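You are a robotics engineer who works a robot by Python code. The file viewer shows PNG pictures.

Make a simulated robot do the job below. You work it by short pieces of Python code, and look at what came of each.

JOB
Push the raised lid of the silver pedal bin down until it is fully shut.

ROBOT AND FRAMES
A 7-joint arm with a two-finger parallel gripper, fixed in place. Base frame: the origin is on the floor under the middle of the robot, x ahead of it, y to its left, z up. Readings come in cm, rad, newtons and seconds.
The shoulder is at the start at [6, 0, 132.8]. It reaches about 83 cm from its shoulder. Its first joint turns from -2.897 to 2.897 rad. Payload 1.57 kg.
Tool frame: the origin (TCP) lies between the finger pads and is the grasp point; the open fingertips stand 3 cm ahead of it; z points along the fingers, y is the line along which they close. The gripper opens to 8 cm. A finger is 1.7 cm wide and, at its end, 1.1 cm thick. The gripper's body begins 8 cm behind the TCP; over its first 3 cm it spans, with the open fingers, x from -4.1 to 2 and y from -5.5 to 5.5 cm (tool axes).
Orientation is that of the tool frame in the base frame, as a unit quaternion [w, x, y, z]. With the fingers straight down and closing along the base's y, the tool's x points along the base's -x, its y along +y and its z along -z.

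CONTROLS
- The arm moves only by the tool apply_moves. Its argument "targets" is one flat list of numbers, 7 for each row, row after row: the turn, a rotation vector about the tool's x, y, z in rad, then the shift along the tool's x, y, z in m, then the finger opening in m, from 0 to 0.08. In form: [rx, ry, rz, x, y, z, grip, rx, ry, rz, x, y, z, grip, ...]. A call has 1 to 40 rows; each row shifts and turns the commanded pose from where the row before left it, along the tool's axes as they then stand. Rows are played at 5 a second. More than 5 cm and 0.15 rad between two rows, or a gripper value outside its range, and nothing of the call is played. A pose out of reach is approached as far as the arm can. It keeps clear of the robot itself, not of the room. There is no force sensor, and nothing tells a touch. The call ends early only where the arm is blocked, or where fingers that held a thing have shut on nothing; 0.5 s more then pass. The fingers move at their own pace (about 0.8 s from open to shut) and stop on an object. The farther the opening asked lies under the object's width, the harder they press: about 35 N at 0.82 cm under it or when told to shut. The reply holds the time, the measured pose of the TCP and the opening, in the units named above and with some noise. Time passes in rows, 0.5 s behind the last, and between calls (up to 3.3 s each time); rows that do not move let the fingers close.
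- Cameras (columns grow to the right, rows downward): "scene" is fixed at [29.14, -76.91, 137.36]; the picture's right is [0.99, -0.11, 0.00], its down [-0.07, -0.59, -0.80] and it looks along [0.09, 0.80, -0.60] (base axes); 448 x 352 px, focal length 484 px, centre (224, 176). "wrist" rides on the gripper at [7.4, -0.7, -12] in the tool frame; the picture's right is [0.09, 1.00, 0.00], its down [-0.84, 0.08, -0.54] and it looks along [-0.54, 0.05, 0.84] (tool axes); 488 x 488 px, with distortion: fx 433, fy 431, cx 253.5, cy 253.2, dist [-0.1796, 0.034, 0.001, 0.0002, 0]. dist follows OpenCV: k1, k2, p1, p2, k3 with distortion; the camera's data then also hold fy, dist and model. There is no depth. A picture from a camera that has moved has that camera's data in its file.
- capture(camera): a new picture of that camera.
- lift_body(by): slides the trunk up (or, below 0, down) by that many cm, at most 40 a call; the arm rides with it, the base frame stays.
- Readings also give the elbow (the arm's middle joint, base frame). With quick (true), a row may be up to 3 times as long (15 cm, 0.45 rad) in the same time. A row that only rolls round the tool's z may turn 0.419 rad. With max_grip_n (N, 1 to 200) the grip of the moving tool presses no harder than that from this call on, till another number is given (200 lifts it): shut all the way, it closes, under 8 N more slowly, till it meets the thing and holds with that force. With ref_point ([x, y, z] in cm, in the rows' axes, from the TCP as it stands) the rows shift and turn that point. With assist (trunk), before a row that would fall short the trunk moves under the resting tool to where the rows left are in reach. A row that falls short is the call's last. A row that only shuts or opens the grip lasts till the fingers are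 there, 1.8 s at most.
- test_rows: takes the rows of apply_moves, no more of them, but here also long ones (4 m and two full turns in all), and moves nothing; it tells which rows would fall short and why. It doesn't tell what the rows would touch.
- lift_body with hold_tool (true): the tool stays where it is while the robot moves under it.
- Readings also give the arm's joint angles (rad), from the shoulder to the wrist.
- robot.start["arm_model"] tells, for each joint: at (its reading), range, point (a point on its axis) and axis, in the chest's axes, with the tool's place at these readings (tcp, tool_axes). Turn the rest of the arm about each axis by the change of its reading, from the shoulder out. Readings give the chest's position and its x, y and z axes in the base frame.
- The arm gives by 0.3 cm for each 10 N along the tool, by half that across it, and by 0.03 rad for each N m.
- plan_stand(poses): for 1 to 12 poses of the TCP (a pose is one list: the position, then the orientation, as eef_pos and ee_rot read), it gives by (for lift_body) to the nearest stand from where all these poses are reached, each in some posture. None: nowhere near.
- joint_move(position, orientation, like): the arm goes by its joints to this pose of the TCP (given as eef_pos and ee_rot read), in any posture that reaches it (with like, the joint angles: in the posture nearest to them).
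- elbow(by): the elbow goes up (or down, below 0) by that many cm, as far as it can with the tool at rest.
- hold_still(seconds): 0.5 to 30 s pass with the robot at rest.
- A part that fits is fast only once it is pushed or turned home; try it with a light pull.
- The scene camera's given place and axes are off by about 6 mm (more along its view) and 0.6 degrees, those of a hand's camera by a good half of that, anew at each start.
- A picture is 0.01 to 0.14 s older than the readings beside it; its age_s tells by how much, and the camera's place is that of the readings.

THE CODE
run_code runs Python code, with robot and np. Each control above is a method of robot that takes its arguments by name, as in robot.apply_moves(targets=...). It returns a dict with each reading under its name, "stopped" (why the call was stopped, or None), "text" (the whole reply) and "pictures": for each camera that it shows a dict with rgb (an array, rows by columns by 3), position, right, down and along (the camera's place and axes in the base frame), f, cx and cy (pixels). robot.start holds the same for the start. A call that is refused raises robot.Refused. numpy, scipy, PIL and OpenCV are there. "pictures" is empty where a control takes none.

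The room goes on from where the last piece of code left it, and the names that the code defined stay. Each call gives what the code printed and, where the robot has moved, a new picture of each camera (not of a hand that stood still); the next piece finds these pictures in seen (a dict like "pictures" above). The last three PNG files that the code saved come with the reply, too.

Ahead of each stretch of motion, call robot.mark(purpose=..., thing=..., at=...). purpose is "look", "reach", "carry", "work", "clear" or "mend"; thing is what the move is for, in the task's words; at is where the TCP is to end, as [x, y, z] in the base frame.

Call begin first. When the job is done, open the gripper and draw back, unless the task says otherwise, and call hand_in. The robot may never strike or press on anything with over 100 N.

Request:
begin()

```text
The code runs in /workdir/runs/start0.
t: 0.0
eef_pos: [37.78, -8.73, 90.25]
ee_rot: [-0.001, 0.0, 1.0, 0.001]
grip_width: 8.02
joint angles: [0.124, 0.045, 0.15, 1.953, -0.007, -1.998, -0.278]
elbow: [9.97, -1.07, 103.19]
trunk travel left (down, up): [-70.3, 28.7]
chest position: [-0.15, 0.04, 132.77]
chest axes: [[1.0, 0.0002, 0.0], [-0.0002, 1.0, 0.0], [0.0, 0.0, 1.0]]
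at 0 s; pictures: scene, wrist
```

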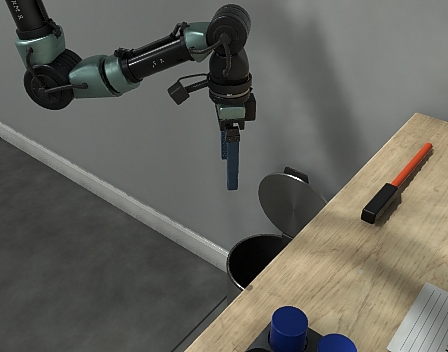

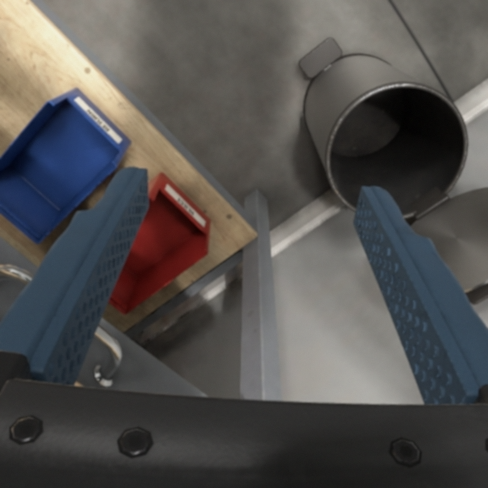

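```python
from PIL import Image
import cv2
print(robot.start.keys())
for k,v in robot.start.items():
    if k!='pictures': print(k,v)
for c,p in robot.start['pictures'].items():
    print(c,{k:v for k,v in p.items() if k!='rgb'})
P0=robot.start['pictures']
Image.fromarray(P0['scene']['rgb']).resize((448*3,352*3),Image.LANCZOS).save('s0.png')
Image.fromarray(P0['wrist']['rgb']).resize((488*2,488*2),Image.LANCZOS).save('w0.png')
Image.fromarray(P0['scene']['rgb'][150:310,200:360]).resize((1120,1120),Image.BICUBIC).save('s0c.png')
```

```text
dict_keys(['stopped', 'text', 't', 'eef_pos', 'ee_rot', 'grip_width', 'joint angles', 'elbow', 'trunk travel left (down, up)', 'chest position', 'chest axes', 'pictures', 'arm_model'])
stopped None
text t: 0.0
eef_pos: [37.78, -8.73, 90.25]
ee_rot: [-0.001, 0.0, 1.0, 0.001]
grip_width: 8.02
joint angles: [0.124, 0.045, 0.15, 1.953, -0.007, -1.998, -0.278]
elbow: [9.97, -1.07, 103.19]
trunk travel left (down, up): [-70.3, 28.7]
chest position: [-0.15, 0.04, 132.77]
chest axes: [[1.0, 0.0002, 0.0], [-0.0002, 1.0, 0.0], [0.0, 0.0, 1.0]]
t 0.0
eef_pos [37.78, -8.73, 90.25]
ee_rot [-0.001, 0.0, 1.0, 0.001]
grip_width 8.02
joint angles [0.124, 0.045, 0.15, 1.953, -0.007, -1.998, -0.278]
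elbow [9.97, -1.07, 103.19]
trunk travel left (down, up) [-70.3, 28.7]
chest position [-0.15, 0.04, 132.77]
chest axes [[1.0, 0.0002, 0.0], [-0.0002, 1.0, 0.0], [0.0, 0.0, 1.0]]
arm_model {'at': [0.12444, 0.04608, 0.1494, 1.95337, -0.00768, -1.99875, -0.27716], 'range': [[-2.86234, 2.86234], [-1.15192, 2.16421], [-2.56563, 2.56563], [0.03491, 2.56563], [-2.86234, 2.86234], [-2.00713, 2.00713], [-3.00197, 3.00197]], 'point': [[6.0, 0.0, 9.0], [6.0, 0.0, 0.0], [6.41, -0.05, -8.99], [10.28, -0.99, -29.83], [19.89, -3.7, -28.6], [37.75, -8.77, -20.13], [37.75, -8.77, -27.13]], 'axis': [[0.0, 0.0, -1.0], [-0.1242, -0.9923, 0.0], [0.0457, -0.0057, -0.9989], [-0.2704, -0.9627, -0.0069], [0.8751, -0.2487, 0.4151], [-0.2734, -0.9619, 0.0001], [0.0, -0.0001, -1.0]], 'slides': [False, False, False, False, False, False, False], 'tcp': [37.75, -8.77, -42.63], 'tool_axes': [[-1.0, -0.0001, 0.0], [-0.0001, 1.0, -0.0001], [0.0, -0.0001, -1.0]]}
scene {'position': array([ 29.14, -76.91, 137.36]), 'right': array([ 0.9934, -0.1144,  0.    ]), 'down': array([-0.0684, -0.594 , -0.8015]), 'along': array([ 0.0917,  0.7963, -0.5979]), 'f': 483.6, 'cx': 224.0, 'cy': 176.0, 'age_s': 0.024}
wrist {'position': array([ 30.47,  -9.47, 102.18]), 'right': array([-9.050e-02,  9.959e-01, -1.000e-04]), 'down': array([0.8368, 0.0761, 0.5423]), 'along': array([ 0.5401,  0.049 , -0.8402]), 'f': 433.0, 'cx': 253.5, 'cy': 253.2, 'fy': 431.0, 'dist': array([-0.1796,  0.034 ,  0.001 ,  0.0002,  0.    ]), 'model': 'radial', 'age_s': 0.016}
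at 0 s; pictures: s0.png, w0.png, s0c.png
```

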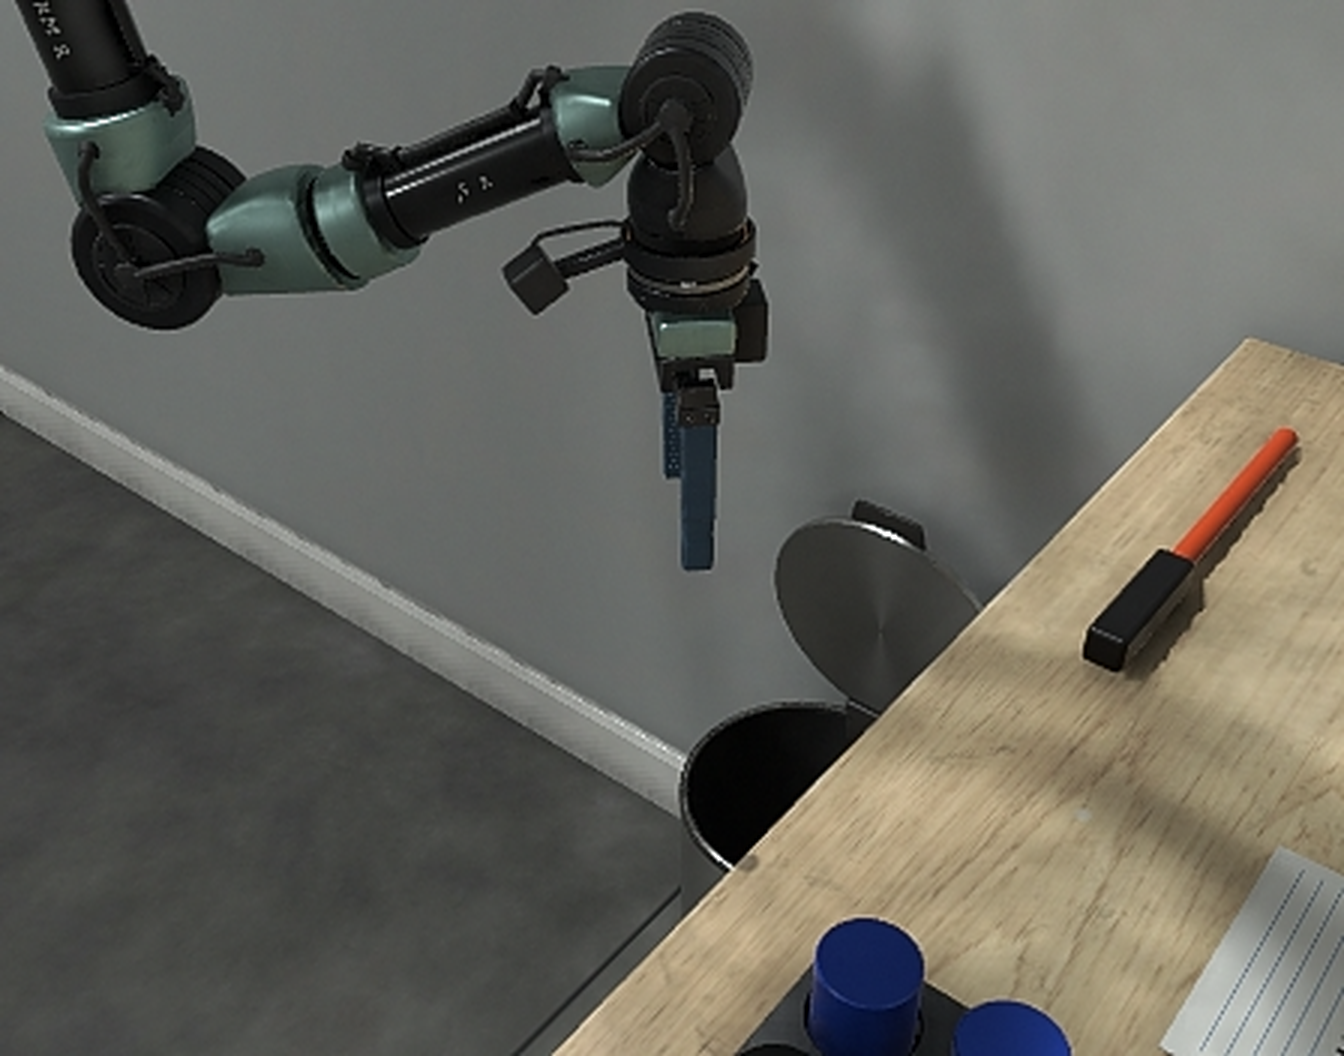

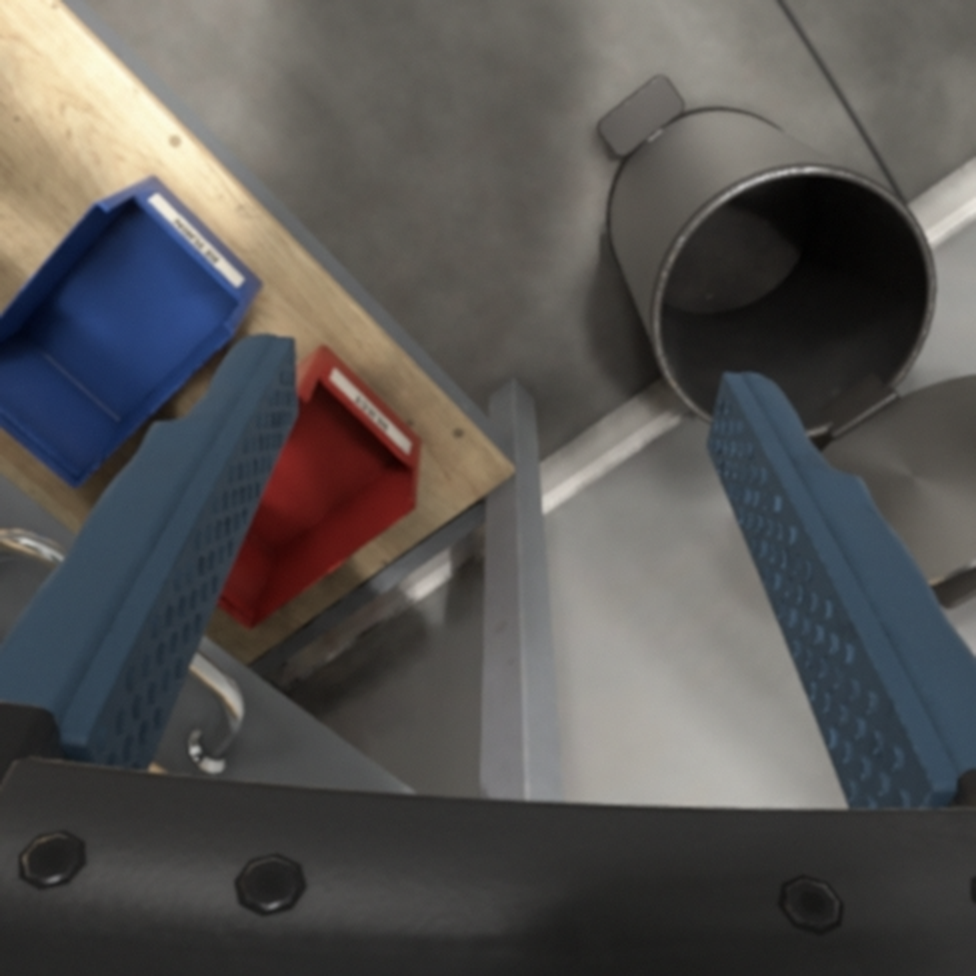

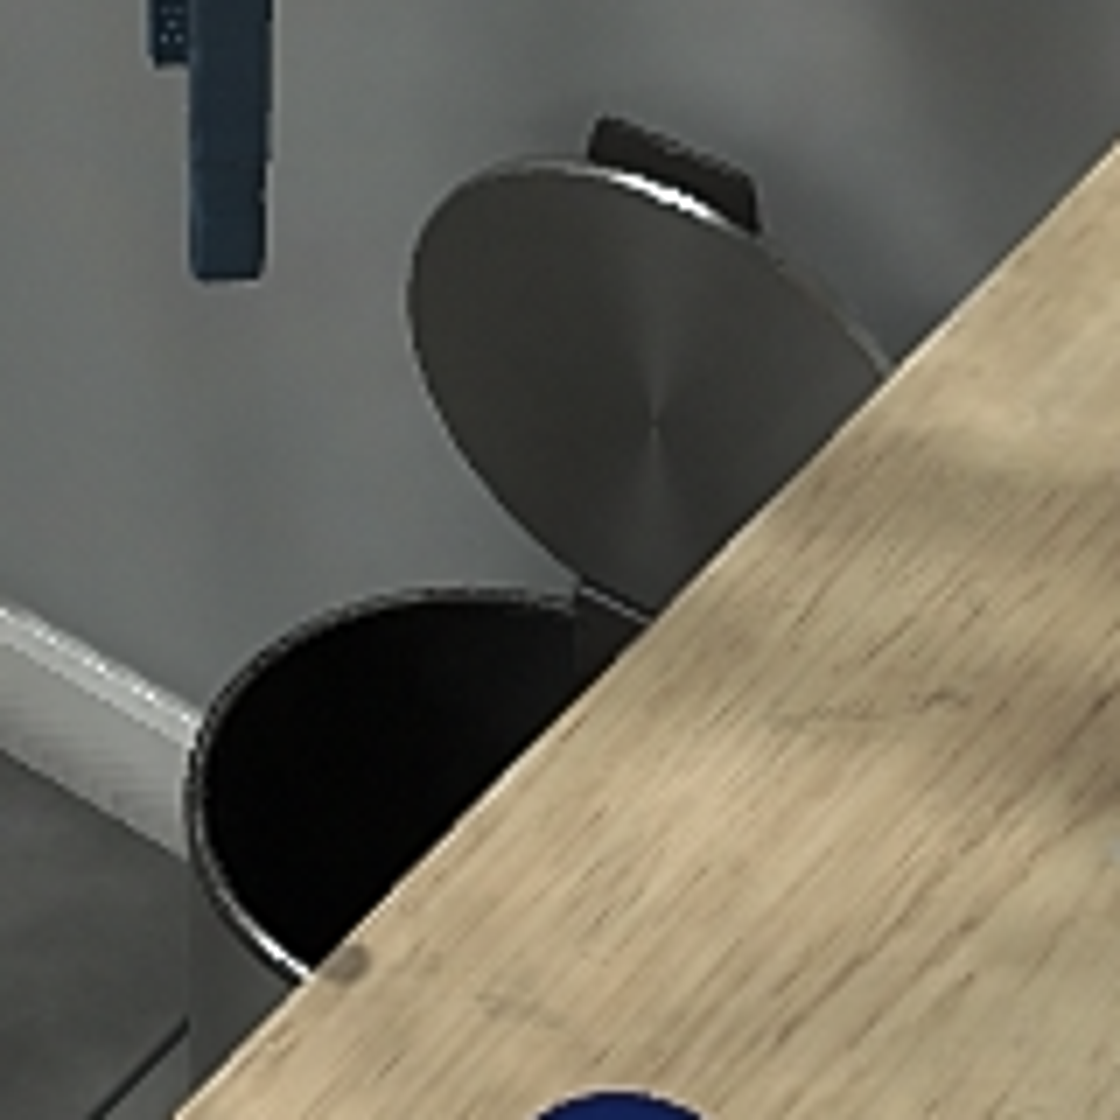

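```python
from scipy.spatial.transform import Rotation as Rot
from scipy.optimize import least_squares
def ray(p,u,v):
    fx=p['f'];fy=p.get('fy',fx)
    if 'dist' in p:
        K=np.array([[fx,0,p['cx']],[0,fy,p['cy']],[0,0,1]])
        x,y=cv2.undistortPointsIter(np.array([[[u,v]]],float),K,np.array(p['dist']),None,None,(3,100,1e-9))[0,0]
    else: x=(u-p['cx'])/fx;y=(v-p['cy'])/fy
    d=p['right']*x+p['down']*y+p['along'];return d/np.linalg.norm(d)
def proj(p,X):
    X=np.atleast_2d(X)-p['position']
    z=X@p['along'];x=X@p['right']/z;y=X@p['down']/z
    fx=p['f'];fy=p.get('fy',fx)
    if 'dist' in p:
        k1,k2,p1,p2,k3=p['dist'];r2=x*x+y*y;s=1+k1*r2+k2*r2**2+k3*r2**3
        x,y=x*s+2*p1*x*y+p2*(r2+2*x*x),y*s+p1*(r2+2*y*y)+2*p2*x*y
    return np.c_[x*fx+p['cx'],y*fy+p['cy']]
def onz(p,u,v,z):
    d=ray(p,u,v);return p['position']+d*(z-p['position'][2])/d[2]
def tri(obs):
    A=np.zeros((3,3));b=np.zeros(3)
    for p,u,v in obs:
        d=ray(p,u,v);M=np.eye(3)-np.outer(d,d);A+=M;b+=M@p['position']
    X=np.linalg.solve(A,b)
    return X,[np.round(proj(p,X)[0]-[u,v],1) for p,u,v in obs]
def crop(p,x0,y0,x1,y1,s,name,gamma=1,pts=None):
    a=p['rgb'][y0:y1,x0:x1].astype(float)/255
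    a=(a**gamma*255).astype(np.uint8)
    im=np.array(Image.fromarray(a).resize(((x1-x0)*s,(y1-y0)*s),Image.BICUBIC))
    if pts is not None:
        for X,col in pts:
            for u,v in proj(p,X):
                if abs(u)<2000 and abs(v)<2000: cv2.circle(im,(int((u-x0)*s),int((v-y0)*s)),2,col,-1)
    Image.fromarray(im).save(name)
def avg(cam,n=6):
    L=[robot.capture(camera=cam)['pictures'][cam] for i in range(n)]
    p=dict(L[-1]);p['rgb']=np.mean([l['rgb'] for l in L],0).round().astype(np.uint8)
    for k in ['position','right','down','along']: p[k]=np.mean([l[k] for l in L],0)
    return p
S0=P0['scene'];W0=P0['wrist']
crop(W0,288,20,488,320,4,'w0c.png',0.7)
crop(W0,368,160,488,320,7,'w0d.png',0.7)
crop(S0,220,155,340,300,8,'s0c.png',0.6)
```

```text
at 0 s; pictures: w0c.png, w0d.png, s0c.png
```

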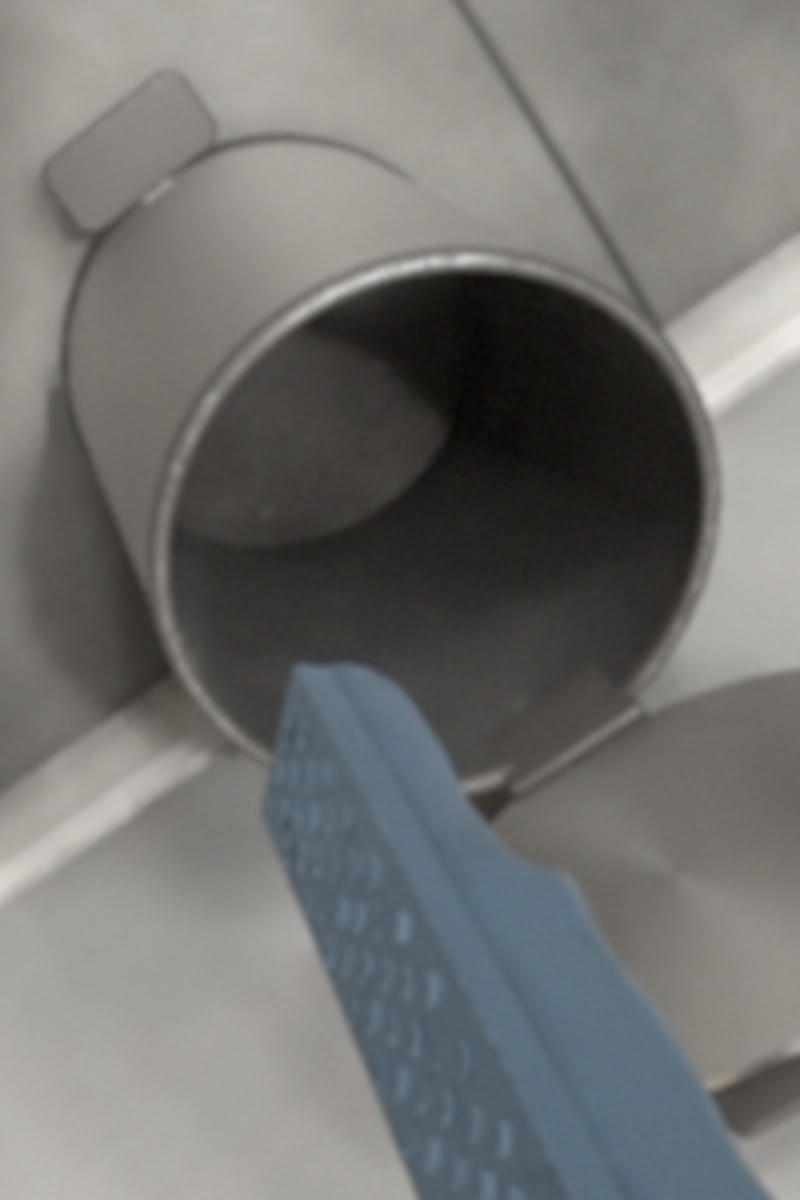

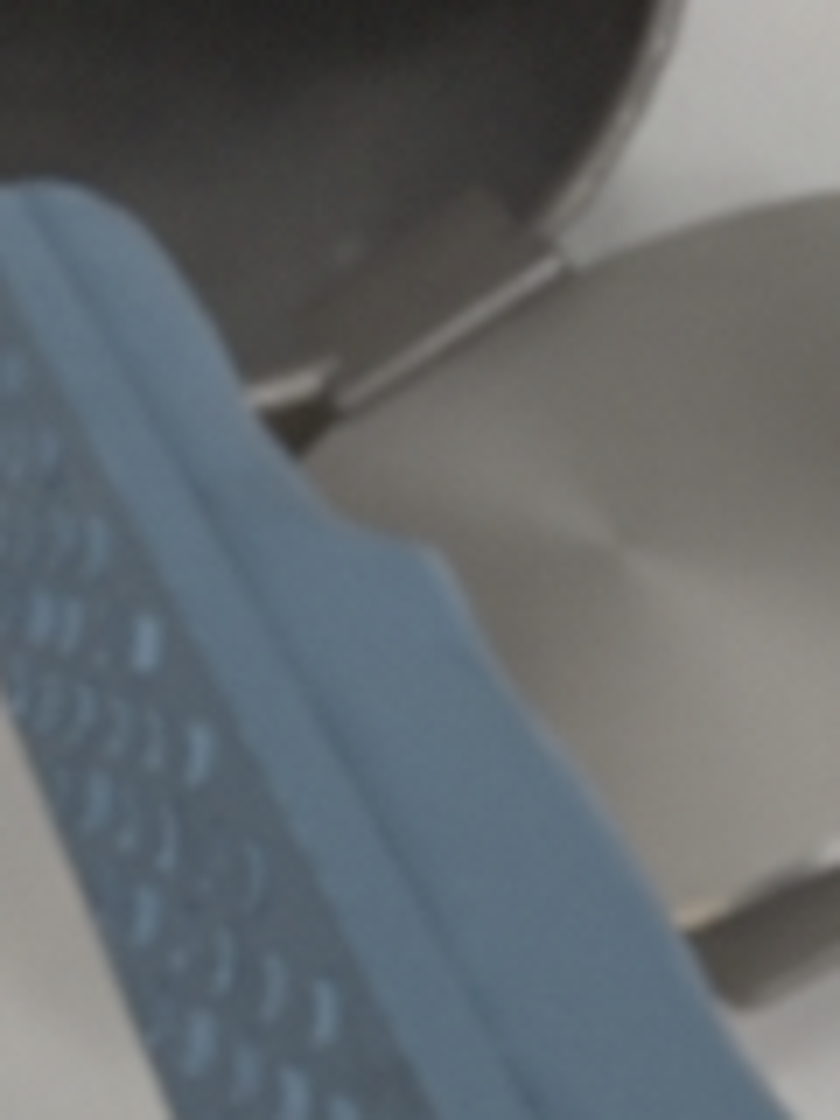

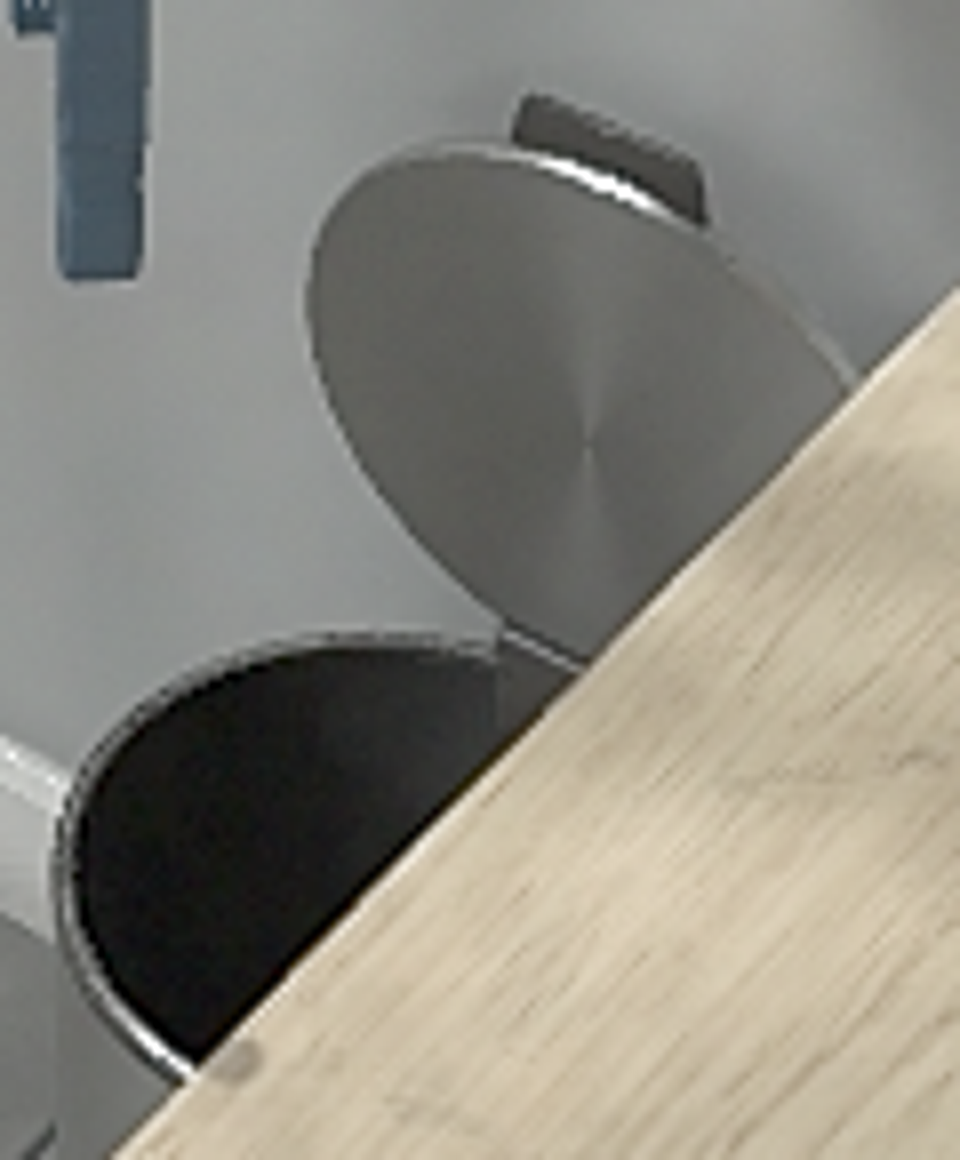

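```python
s=lambda x,y:(220+x/8,155+y/8)
wc=lambda x,y:(288+x/4,20+y/4)
wd=lambda x,y:(368+x/7,160+y/7)
print('lid centre',tri([(S0,*s(588,447)),(W0,*wd(620,550))]))
print('hinge corner',tri([(S0,*s(500,630)),(W0,*wd(562,258))]))
print('tab corner',tri([(S0,*s(699,165)),(W0,*wd(738,1008))]))
rimS=[s(*a) for a in [(490,649),(400,638),(330,638),(250,657),(180,692),(120,738),(82,790),(64,850),(66,910),(90,980),(135,1037),(180,1072)]]
rimW=[wc(*a) for a in [(262,765),(200,692),(168,620),(163,540),(178,465),(212,400),(265,340),(330,293),(400,267),(460,260),(540,272),(610,305),(670,360),(703,430),(712,500),(702,570),(672,645),(640,690)]]
lidS=[s(*a) for a in [(490,620),(430,562),(370,478),(325,390),(307,310),(318,235),(360,180),(420,155),(480,155),(550,170),(620,200),(700,240),(780,305),(845,390)]]
lidW=[wd(*a) for a in [(590,268),(680,227),(760,203),(835,190),(305,458),(690,915),(760,880),(830,845)]]
baseW=[wc(*a) for a in [(66,330),(75,280),(95,240),(215,147),(280,135),(340,143),(400,172)]]
def circ(c,a,b,R,n=720):
    t=np.linspace(0,2*np.pi,n);return c+R*(np.outer(np.cos(t),a)+np.outer(np.sin(t),b))
def dist2(p,X,pts):
    q=proj(p,X);out=[]
    for a in pts:
        i=np.argmin(np.linalg.norm(q[:-1]-a,axis=1));t=q[i+1]-q[i];t/=np.linalg.norm(t)
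        d=a-q[i];out.append(t[0]*d[1]-t[1]*d[0])
    return out
Z=np.array([0,0,1.])
def fr(x):
    X=circ(np.array(x[:3]),[1,0,0],[0,1,0],x[3]);return dist2(S0,X,rimS)+dist2(W0,X,rimW)
r=least_squares(fr,[50,20,30,10]);print('rim',r.x,np.round(r.fun,1))
def fb(x):
    X=circ(np.array([x[0],x[1],0.5]),[1,0,0],[0,1,0],x[2]);return dist2(W0,X,baseW)
rb=least_squares(fb,[50,20,10]);print('base',rb.x,np.round(rb.fun,1))
def fl(x):
    yaw,ang=x[4:6];bk=np.array([np.cos(yaw),np.sin(yaw),0]);h=np.cross(Z,bk);u=-bk*np.cos(ang)+Z*np.sin(ang)
    X=circ(np.array(x[:3]),h,u,x[3]);return dist2(S0,X,lidS)+dist2(W0,X,lidW)+list(proj(S0,x[:3])[0]-s(588,447))+list(proj(W0,x[:3])[0]-wd(620,550))
rl=least_squares(fl,[55,28,40,10,0.8,1.5]);print('lid',rl.x,np.degrees(rl.x[4:]),np.round(rl.fun,1))
H=r.x[2]
print('hinge',onz(W0,*wd(562,258),H+1),onz(W0,*wd(338,408),H+1))
print('pedal',[onz(W0,*wc(*a),2) for a in [(42,170),(170,65),(218,130),(85,238)]])
print('skirting floor W',[onz(W0,u/2,v/2,0) for u,v in [(541,462),(660,380),(908,205),(974,155)]])
print('skirting floor S',[onz(S0,u/3,v/3,0) for u,v in [(0,412),(300,590),(678,815)]])
print('leg foot',onz(W0,515/2,378/2,0))
for z in [75,80,85,90,95]: print(z,[np.round(onz(S0,u/3,v/3,z),1) for u,v in [(1250,338),(555,1054),(1343,366)]])
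```

```text
lid centre (array([60.86679809, 25.24179038, 46.36966698]), [array([-0.3,  0.3]), array([0.2, 0.8])])
hinge corner (array([58.88206619, 27.75584648, 35.13076179]), [array([-0.8,  0.5]), array([0.2, 1.6])])
tab corner (array([62.65265028, 22.43332051, 60.75180787]), [array([-0.5,  0.8]), array([0.7, 1.8])])
rim [52.81209184 16.96943244 34.16440403 12.00959684] [ 1.2  0.6  0.6  0.  -0.7 -0.9 -1.  -1.1 -1.1 -0.6 -0.4 -0.4  1.1 -1.1
 -0.8 -0.7  0.1  0.3  0.5  1.1  1.1  0.8  0.1 -0.2  0.2 -0.1 -0.3 -0.4
  0.2  0.4]
base [52.64469414 16.75275657 12.367415  ] [-0.4  0.3  0.3 -0.2 -0.1 -0.   0.1]
lid [60.91255207 25.18771538 46.27855559 12.60812032  0.77980247  1.46093305] [44.67939016 83.70529783] [ 0.6  0.9  1.5  1.3  0.9  0.3 -0.4 -0.8 -0.5 -0.4 -0.3 -1.2 -1.6 -1.2
 -0.  -0.7 -0.9 -0.8 -0.1  0.7  1.2  0.9 -0.2  0.6 -0.4  0.7]
hinge [58.57005684 27.59785266 35.16440403] [63.41486734 22.88530885 35.16440403]
pedal [array([43.76529667,  1.70747162,  2.        ]), array([37.31161651,  7.89702799,  2.        ]), array([40.45538332, 11.09159413,  2.        ]), array([47.26024963,  4.61298998,  2.        ])]
skirting floor W [array([88.54187802,  0.4410988 ,  0.        ]), array([74.86839919, 14.43955072,  0.        ]), array([48.31063072, 40.82383886,  0.        ]), array([40.97782684, 47.54715495,  0.        ])]
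skirting floor S [array([-64.25765272, 153.84791522,   0.        ]), array([-6.91723679, 96.9756163 ,  0.        ]), array([44.08024922, 46.26219298,  0.        ])]
leg foot [76.39017332 -4.27428596  0.        ]
75 [array([91.9, 27.9, 75. ]), array([ 28.2, -35.5,  75. ]), array([97.7, 22.4, 75. ])]
80 [array([86.9, 19.5, 80. ]), array([ 28.3, -38.8,  80. ]), array([92.2, 14.4, 80. ])]
85 [array([81.9, 11.1, 85. ]), array([ 28.4, -42.1,  85. ]), array([86.7,  6.5, 85. ])]
90 [array([76.8,  2.7, 90. ]), array([ 28.4, -45.5,  90. ]), array([81.2, -1.5, 90. ])]
95 [array([71.8, -5.7, 95. ]), array([ 28.5, -48.8,  95. ]), array([75.7, -9.4, 95. ])]
at 0 s; pictures: none, as the robot has not moved
```

```python
yaw=np.radians(45.2);B=np.array([np.cos(yaw),np.sin(yaw),0]);Hh=np.cross(Z,B)
def bhz(X): X=np.array(X);return np.round([X@B,X@Hh,X[2]],2)
def W(b,h,z): return b*B+h*Hh+z*Z
def Rtool(th):
    th=np.radians(th);z=B*np.sin(th)-Z*np.cos(th);y=Hh;x=np.cross(y,z);return np.c_[x,y,z]
def quat(R): q=Rot.from_matrix(R).as_quat();return [q[3],q[0],q[1],q[2]]
def Rq(q): return Rot.from_quat([q[1],q[2],q[3],q[0]]).as_matrix()
print(bhz(r.x[:3]),bhz(rl.x[:3]),bhz([62.65,22.43,60.75]))
Wa=avg('wrist',8);Sa=avg('scene',8)
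crop(Wa,265,175,365,275,9,'sk.png',1)
crop(Sa,120,190,230,290,9,'sk2.png',1)
# profile across the skirting
for hh in [-52,-56,-59]:
    bs=np.arange(61,73,0.4)
    q=proj(Wa,np.array([W(b,hh,0) for b in bs]))
    g=Wa['rgb'].mean(2).astype(np.float32)
    print(hh,[(round(b,1),int(cv2.getRectSubPix(g,(1,1),(float(u-.5),float(v-.5)))[0,0])) for b,(u,v) in zip(bs.tolist(),q)])
AM=robot.start['arm_model']
def fk(q,chest):
    R=np.eye(3);t=np.zeros(3);pts=[]
    for i in range(7):
        a=np.array(AM['axis'][i]);p=np.array(AM['point'][i]);Ri=Rot.from_rotvec(a/np.linalg.norm(a)*(q[i]-AM['at'][i])).as_matrix()
        pts.append(R@p+t+chest)
        t=R@(p-Ri@p)+t;R=R@Ri
    return R@np.array(AM['tcp'])+t+chest,R@np.array(AM['tool_axes']).T,pts
h0=-25.5
poses=[list(W(b,h0,z))+quat(Rtool(th)) for b,z,th in [(55,68,22),(61,66,22),(61,61,22),(48,57,22),(41,45,22),(40,38,22)]]
print(robot.plan_stand(poses=poses)['text'])
for dz in [-22,-26,-30,-34]:
    print(dz,[round(float(np.linalg.norm(np.array(p[:3])-22.5*Rq(p[3:])[:,2]-[5.85,0,132.8+dz])),1) for p in poses])
print([round(float(np.linalg.norm(fk([0,0,0,q4,0,0,0],np.zeros(3))[2][5]-[6,0,0])),1) for q4 in [0.035,0.3,0.6,0.9]])
```

```text
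[ 49.25 -25.52  34.16] [ 60.79 -25.47  46.28] [ 60.06 -28.65  60.75]
-52 [(61.0, 79), (61.4, 78), (61.8, 76), (62.2, 74), (62.6, 88), (63.0, 115), (63.4, 125), (63.8, 126), (64.2, 129), (64.6, 135), (65.0, 138), (65.4, 141), (65.8, 142), (66.2, 141), (66.6, 140), (67.0, 145), (67.4, 159), (67.8, 168), (68.2, 173), (68.6, 175), (69.0, 169), (69.4, 153), (69.8, 125), (70.2, 104), (70.6, 102), (71.0, 103), (71.4, 105), (71.8, 106), (72.2, 107), (72.6, 107)]
-56 [(61.0, 72), (61.4, 71), (61.8, 70), (62.2, 69), (62.6, 78), (63.0, 97), (63.4, 108), (63.8, 114), (64.2, 120), (64.6, 128), (65.0, 133), (65.4, 138), (65.8, 141), (66.2, 142), (66.6, 142), (67.0, 147), (67.4, 162), (67.8, 171), (68.2, 173), (68.6, 171), (69.0, 160), (69.4, 147), (69.8, 131), (70.2, 117), (70.6, 115), (71.0, 117), (71.4, 119), (71.8, 121), (72.2, 123), (72.6, 124)]
-59 [(61.0, 77), (61.4, 77), (61.8, 75), (62.2, 73), (62.6, 82), (63.0, 102), (63.4, 112), (63.8, 117), (64.2, 122), (64.6, 129), (65.0, 136), (65.4, 141), (65.8, 144), (66.2, 146), (66.6, 147), (67.0, 153), (67.4, 171), (67.8, 182), (68.2, 185), (68.6, 183), (69.0, 172), (69.4, 156), (69.8, 138), (70.2, 126), (70.6, 124), (71.0, 125), (71.4, 126), (71.8, 128), (72.2, 129), (72.6, 131)]
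by: -50.0
-22 [52.3, 58.1, 60.3, 52.9, 57.3, 62.5]
-26 [50.8, 56.6, 58.5, 50.5, 54.2, 59.2]
-30 [49.5, 55.3, 56.9, 48.3, 51.3, 56.0]
-34 [48.5, 54.3, 55.6, 46.4, 48.5, 53.0]
[60.1, 60.2, 59.1, 56.7]
at 0 s; pictures: scene, wrist, sk.png, sk2.png
```

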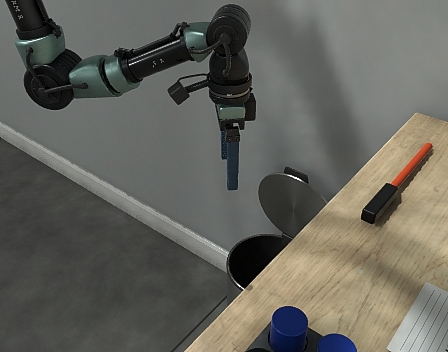

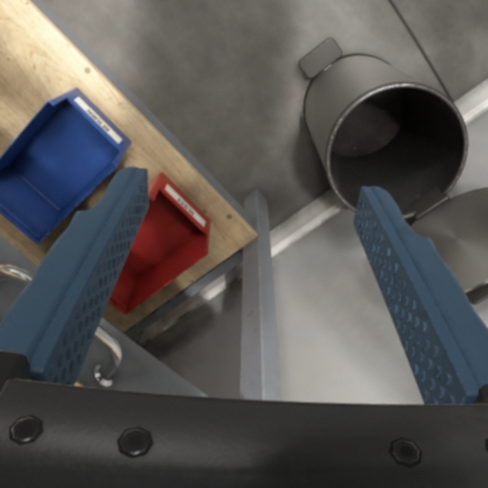

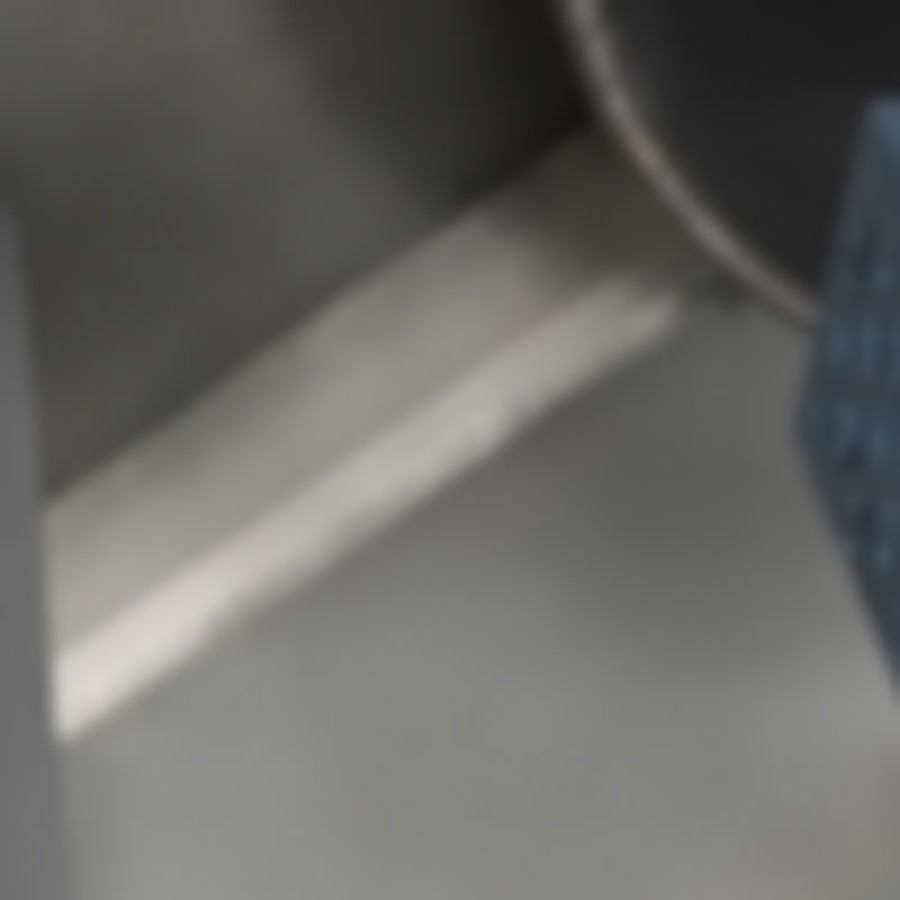

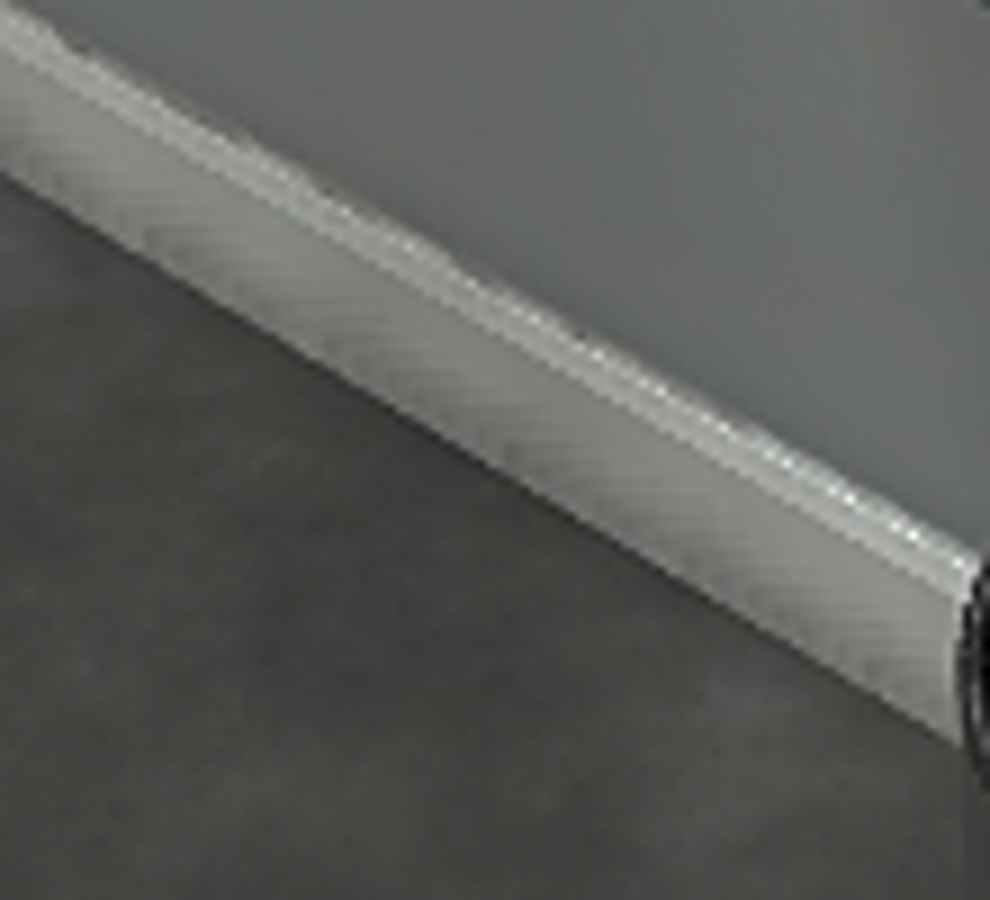

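```python
lo,hi=np.array(AM['range']).T
def ik(p,R,chest,q0):
    def f(q):
        pp,RR,_=fk(q,chest);return np.r_[pp-p,30*Rot.from_matrix(RR@R.T).as_rotvec(),0.05*(q-q0)]
    o=least_squares(f,np.clip(q0,lo+1e-3,hi-1e-3),bounds=(lo,hi));return o.x,np.linalg.norm(o.fun[:6])
for dz in [-28,-32,-36,-40]:
    q=np.array(AM['at']);print(dz)
    for p in poses:
        ch=np.array([-.15,.04,132.77+dz])
        q,e=ik(np.array(p[:3]),Rq(p[3:]),ch,q);print('  ',np.round(q,2),round(e,2),np.round(fk(q,ch)[2][3],1))
for p in poses: print(np.round(p,2),robot.plan_stand(poses=[p])['text'])
```

```text
-28
   [-0.29  0.56 -0.05  1.38  0.19 -1.59 -0.42] 0.0 [23.5  5.4 80.9]
   [-0.34  0.76 -0.06  0.97  0.19 -1.38 -0.4 ] 0.0 [27.3  7.9 85.1]
   [-0.35  0.77 -0.06  0.79  0.2  -1.21 -0.43] 0.0 [27.4  8.1 85.2]
   [-0.24  0.28 -0.    1.43  0.2  -1.38 -0.55] 0.0 [16.8  2.7 76.8]
   [-0.18  0.13  0.04  1.22  0.26 -1.05 -0.75] 0.0 [12.7  1.2 75.4]
   [-0.16  0.25  0.05  0.8   0.33 -0.77 -0.88] 0.0 [16.   1.5 76.4]
-32
   [-0.29  0.6  -0.05  1.45  0.19 -1.7  -0.4 ] 0.0 [24.5  5.7 77.8]
   [-0.34  0.78 -0.06  1.07  0.19 -1.49 -0.38] 0.0 [27.7  8.  81.6]
   [-0.35  0.76 -0.06  0.94  0.19 -1.34 -0.4 ] 0.0 [27.2  7.9 81. ]
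   [-0.24  0.3  -0.01  1.54  0.2  -1.5  -0.52] 0.0 [17.1  2.8 72.9]
   [-0.18  0.1   0.04  1.4   0.24 -1.19 -0.71] 0.0 [11.7  1.  71.2]
   [-0.17  0.15  0.05  1.09  0.28 -0.95 -0.8 ] 0.0 [13.2  1.1 71.5]
-36
   [-0.29  0.66 -0.04  1.49  0.2  -1.8  -0.38] 0.0 [25.7  6.2 74.9]
   [-0.34  0.82 -0.05  1.13  0.19 -1.6  -0.36] 0.0 [28.4  8.3 78.5]
   [-0.35  0.77 -0.05  1.05  0.18 -1.46 -0.39] 0.0 [27.5  8.  77.4]
   [-0.24  0.33 -0.    1.63  0.2  -1.62 -0.5 ] 0.0 [17.9  3.  69.3]
   [-0.18  0.08  0.04  1.55  0.23 -1.32 -0.67] 0.0 [11.2  0.9 67.1]
   [-0.17  0.09  0.05  1.3   0.26 -1.1  -0.75] 0.0 [11.6  0.9 67.2]
-40
   [-0.3   0.73 -0.03  1.52  0.2  -1.89 -0.36] 0.0 [27.1  6.7 72.4]
   [-0.35  0.87 -0.05  1.18  0.18 -1.69 -0.35] 0.0 [29.2  8.6 75.8]
   [-0.35  0.81 -0.05  1.12  0.18 -1.57 -0.37] 0.0 [28.2  8.3 74.2]
   [-0.24  0.37 -0.    1.71  0.2  -1.74 -0.48] 0.0 [19.1  3.4 65.9]
   [-0.19  0.08  0.05  1.68  0.23 -1.45 -0.64] 0.0 [11.3  0.9 63.1]
   [-0.18  0.06  0.06  1.47  0.24 -1.23 -0.71] 0.0 [10.7  0.7 63. ]
[56.85 21.06 68.    0.18 -0.38  0.91  0.07] by: -40.0
[61.08 25.32 66.    0.18 -0.38  0.91  0.07] by: -40.0
[61.08 25.32 61.    0.18 -0.38  0.91  0.07] by: -50.0
[51.92 16.09 57.    0.18 -0.38  0.91  0.07] by: -30.0
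[46.98 11.12 45.    0.18 -0.38  0.91  0.07] by: -40.0
[46.28 10.41 38.    0.18 -0.38  0.91  0.07] by: -40.0
at 0 s; pictures: scene, wrist
```

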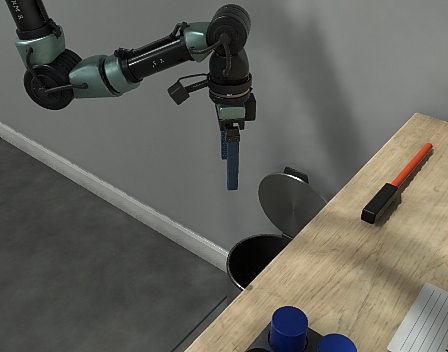

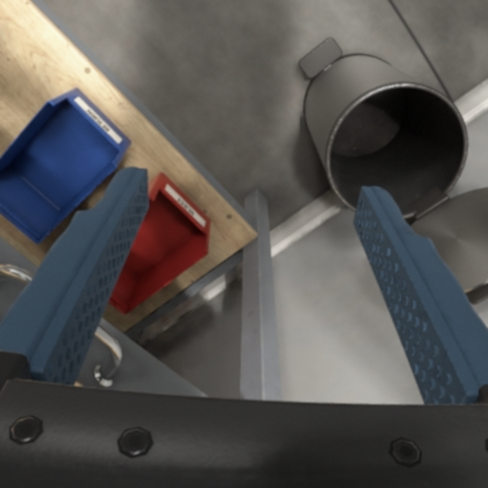

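```python
def rows_from(p,R,path):
    out=[]
    for p2,R2,g in path:
        out+=list(Rot.from_matrix(R.T@R2).as_rotvec())+list(R.T@(p2-p)/100)+[g];p,R=p2,R2
    return [float(x) for x in out]
def line(p,R,p2,R2,g,g2,n):
    rv=Rot.from_matrix(R.T@R2).as_rotvec();out=[]
    for i in range(1,n+1):
        t=i/n;s_=t*t*(3-2*t)
        out.append((p+(p2-p)*s_,R@Rot.from_rotvec(rv*s_).as_matrix(),g+(g2-g)*min(1,t*2.5)))
    return out
TH=25
pre=W(56,h0,67.5)
robot.mark(purpose='reach',thing='raised lid of the silver pedal bin',at=[float(x) for x in pre])
st=robot.lift_body(by=-30);print(st['text'])
p,R=np.array(st['eef_pos']),Rq(st['ee_rot'])
rows=rows_from(p,R,line(p,R,pre,Rtool(TH),0.08,0,15))
t=robot.test_rows(targets=rows);print(t['text'])
```

```text
t: 4.0
eef_pos: [37.64, -8.71, 60.32]
ee_rot: [-0.001, 0.0, 1.0, 0.001]
grip_width: 8.02
joint angles: [0.124, 0.045, 0.152, 1.955, -0.007, -2.0, -0.278]
elbow: [10.28, -1.04, 73.11]
trunk travel left (down, up): [-40.3, 58.7]
chest position: [0.03, -0.03, 102.87]
chest axes: [[1.0, 0.0, 0.0], [0.0, 1.0, 0.0], [0.0, 0.0, 1.0]]
every row is in reach
at 4 s; pictures: scene, wrist
```

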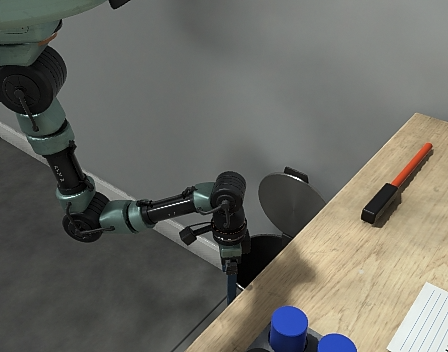

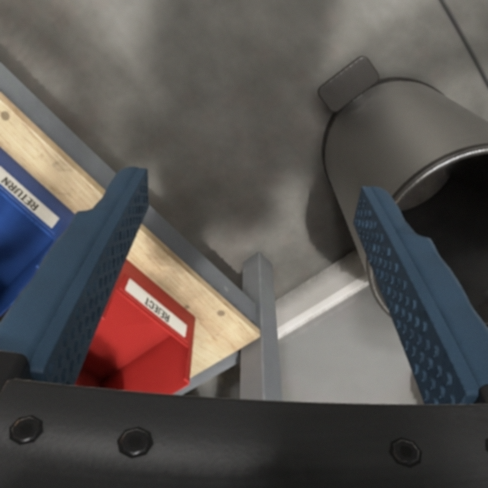

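```python
W1=seen['wrist']
st=robot.apply_moves(targets=rows);print(st['text'])
W2=avg('wrist',4);S2=avg('scene',4)
print(bhz(st['eef_pos']))
def lidpts(x):
    yw,ang=x[4:6];bk=np.array([np.cos(yw),np.sin(yw),0]);h=np.cross(Z,bk);u=-bk*np.cos(ang)+Z*np.sin(ang)
    return circ(np.array(x[:3]),h,u,x[3],60)
crop(W2,0,0,488,400,2,'w2.png',0.8,[(lidpts(rl.x),(255,0,0))])
crop(S2,220,110,340,250,8,'s2.png',0.7)
```

```text
t: 7.5
eef_pos: [57.77, 21.67, 67.53]
ee_rot: [0.2, -0.376, 0.901, 0.083]
grip_width: 0.0
joint angles: [-0.232, 0.565, -0.127, 1.401, 0.248, -1.56, -0.387]
elbow: [23.93, 4.69, 79.18]
joints allow a turn about the tool's z of: [4.363, -3.316]
trunk travel left (down, up): [-40.3, 58.7]
chest position: [0.03, -0.03, 102.88]
chest axes: [[1.0, 0.0, 0.0], [0.0, 1.0, 0.0], [0.0, 0.0, 1.0]]
[ 56.08 -25.72  67.53]
at 7 s; pictures: scene, wrist, w2.png, s2.png
```

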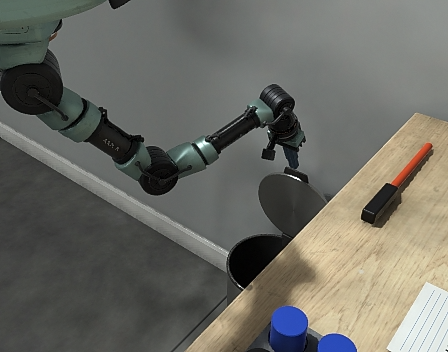

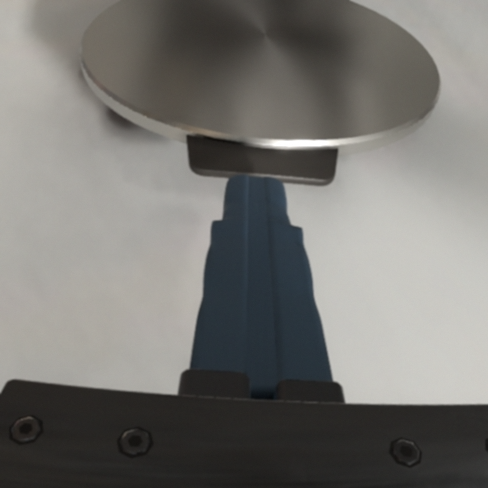

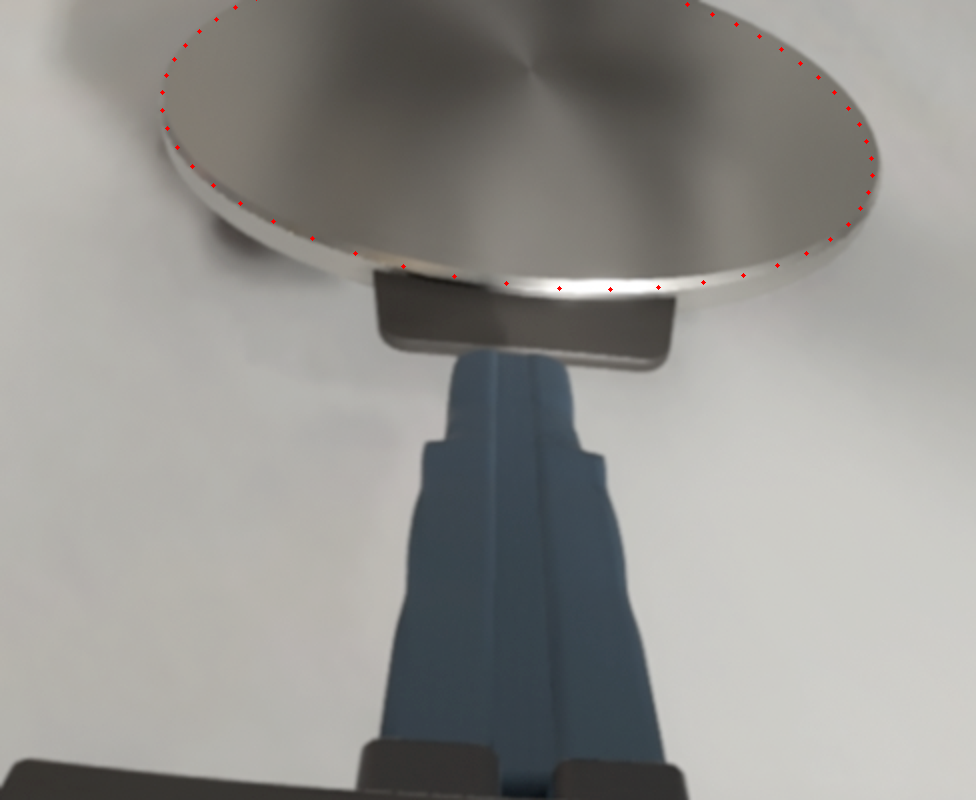

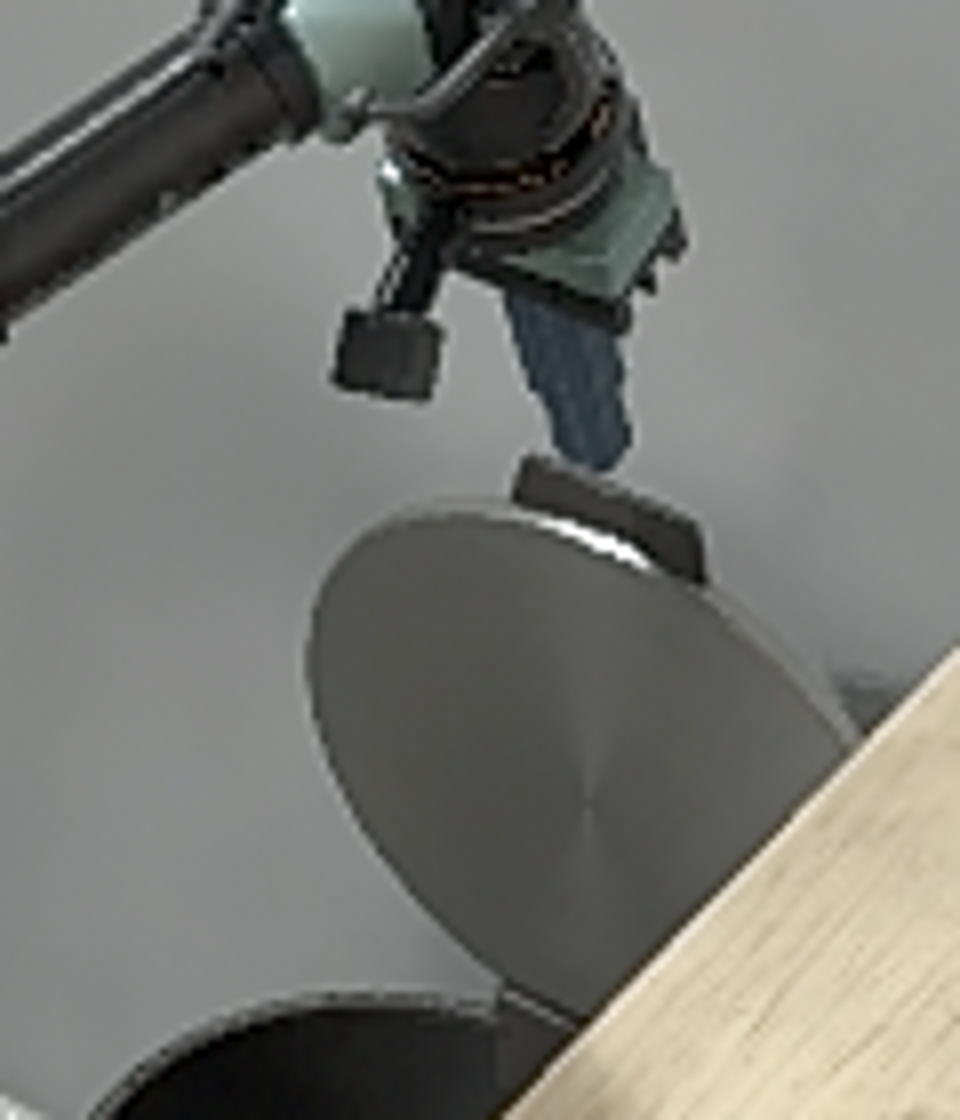

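```python
crop(W2,170,115,360,205,6,'t.png',1)
crop(W1,250,30,488,350,4,'w1.png',0.8)
print('centre',[ (bhz(a),b) for a,b in [tri([(W0,*wd(620,550)),(W2,266,35)]),tri([(S0,*s(588,447)),(W2,266,35)])]])
print('tab L',[ (bhz(a),b) for a,b in [tri([(S0,*s(699,165)),(W2,192,172)])]])
print('tab R',[ (bhz(a),b) for a,b in [tri([(S0,*s(527,96)),(W2,332,182)])]])
print('skirt W1',[bhz(onz(W1,u,v,0)) for u,v in [(277,299),(354,251)]])
```

```text
centre [(array([ 60.09, -25.36,  47.04]), [array([ 0.2, -0.1]), array([-0.5,  0. ])]), (array([ 60.52, -25.44,  46.6 ]), [array([-0.7,  0.2]), array([-2.1,  2.1])])]
tab L [(array([ 60.05, -28.7 ,  60.86]), [array([-0.3,  0.5]), array([-0.6,  3.4])])]
tab R [(array([ 60.66, -21.63,  60.17]), [array([-0.5,  0.5]), array([-1.5,  3.6])])]
skirt W1 [array([ 62.71, -61.91,   0.  ]), array([ 62.99, -42.49,   0.  ])]
at 7 s; pictures: t.png, w1.png
```

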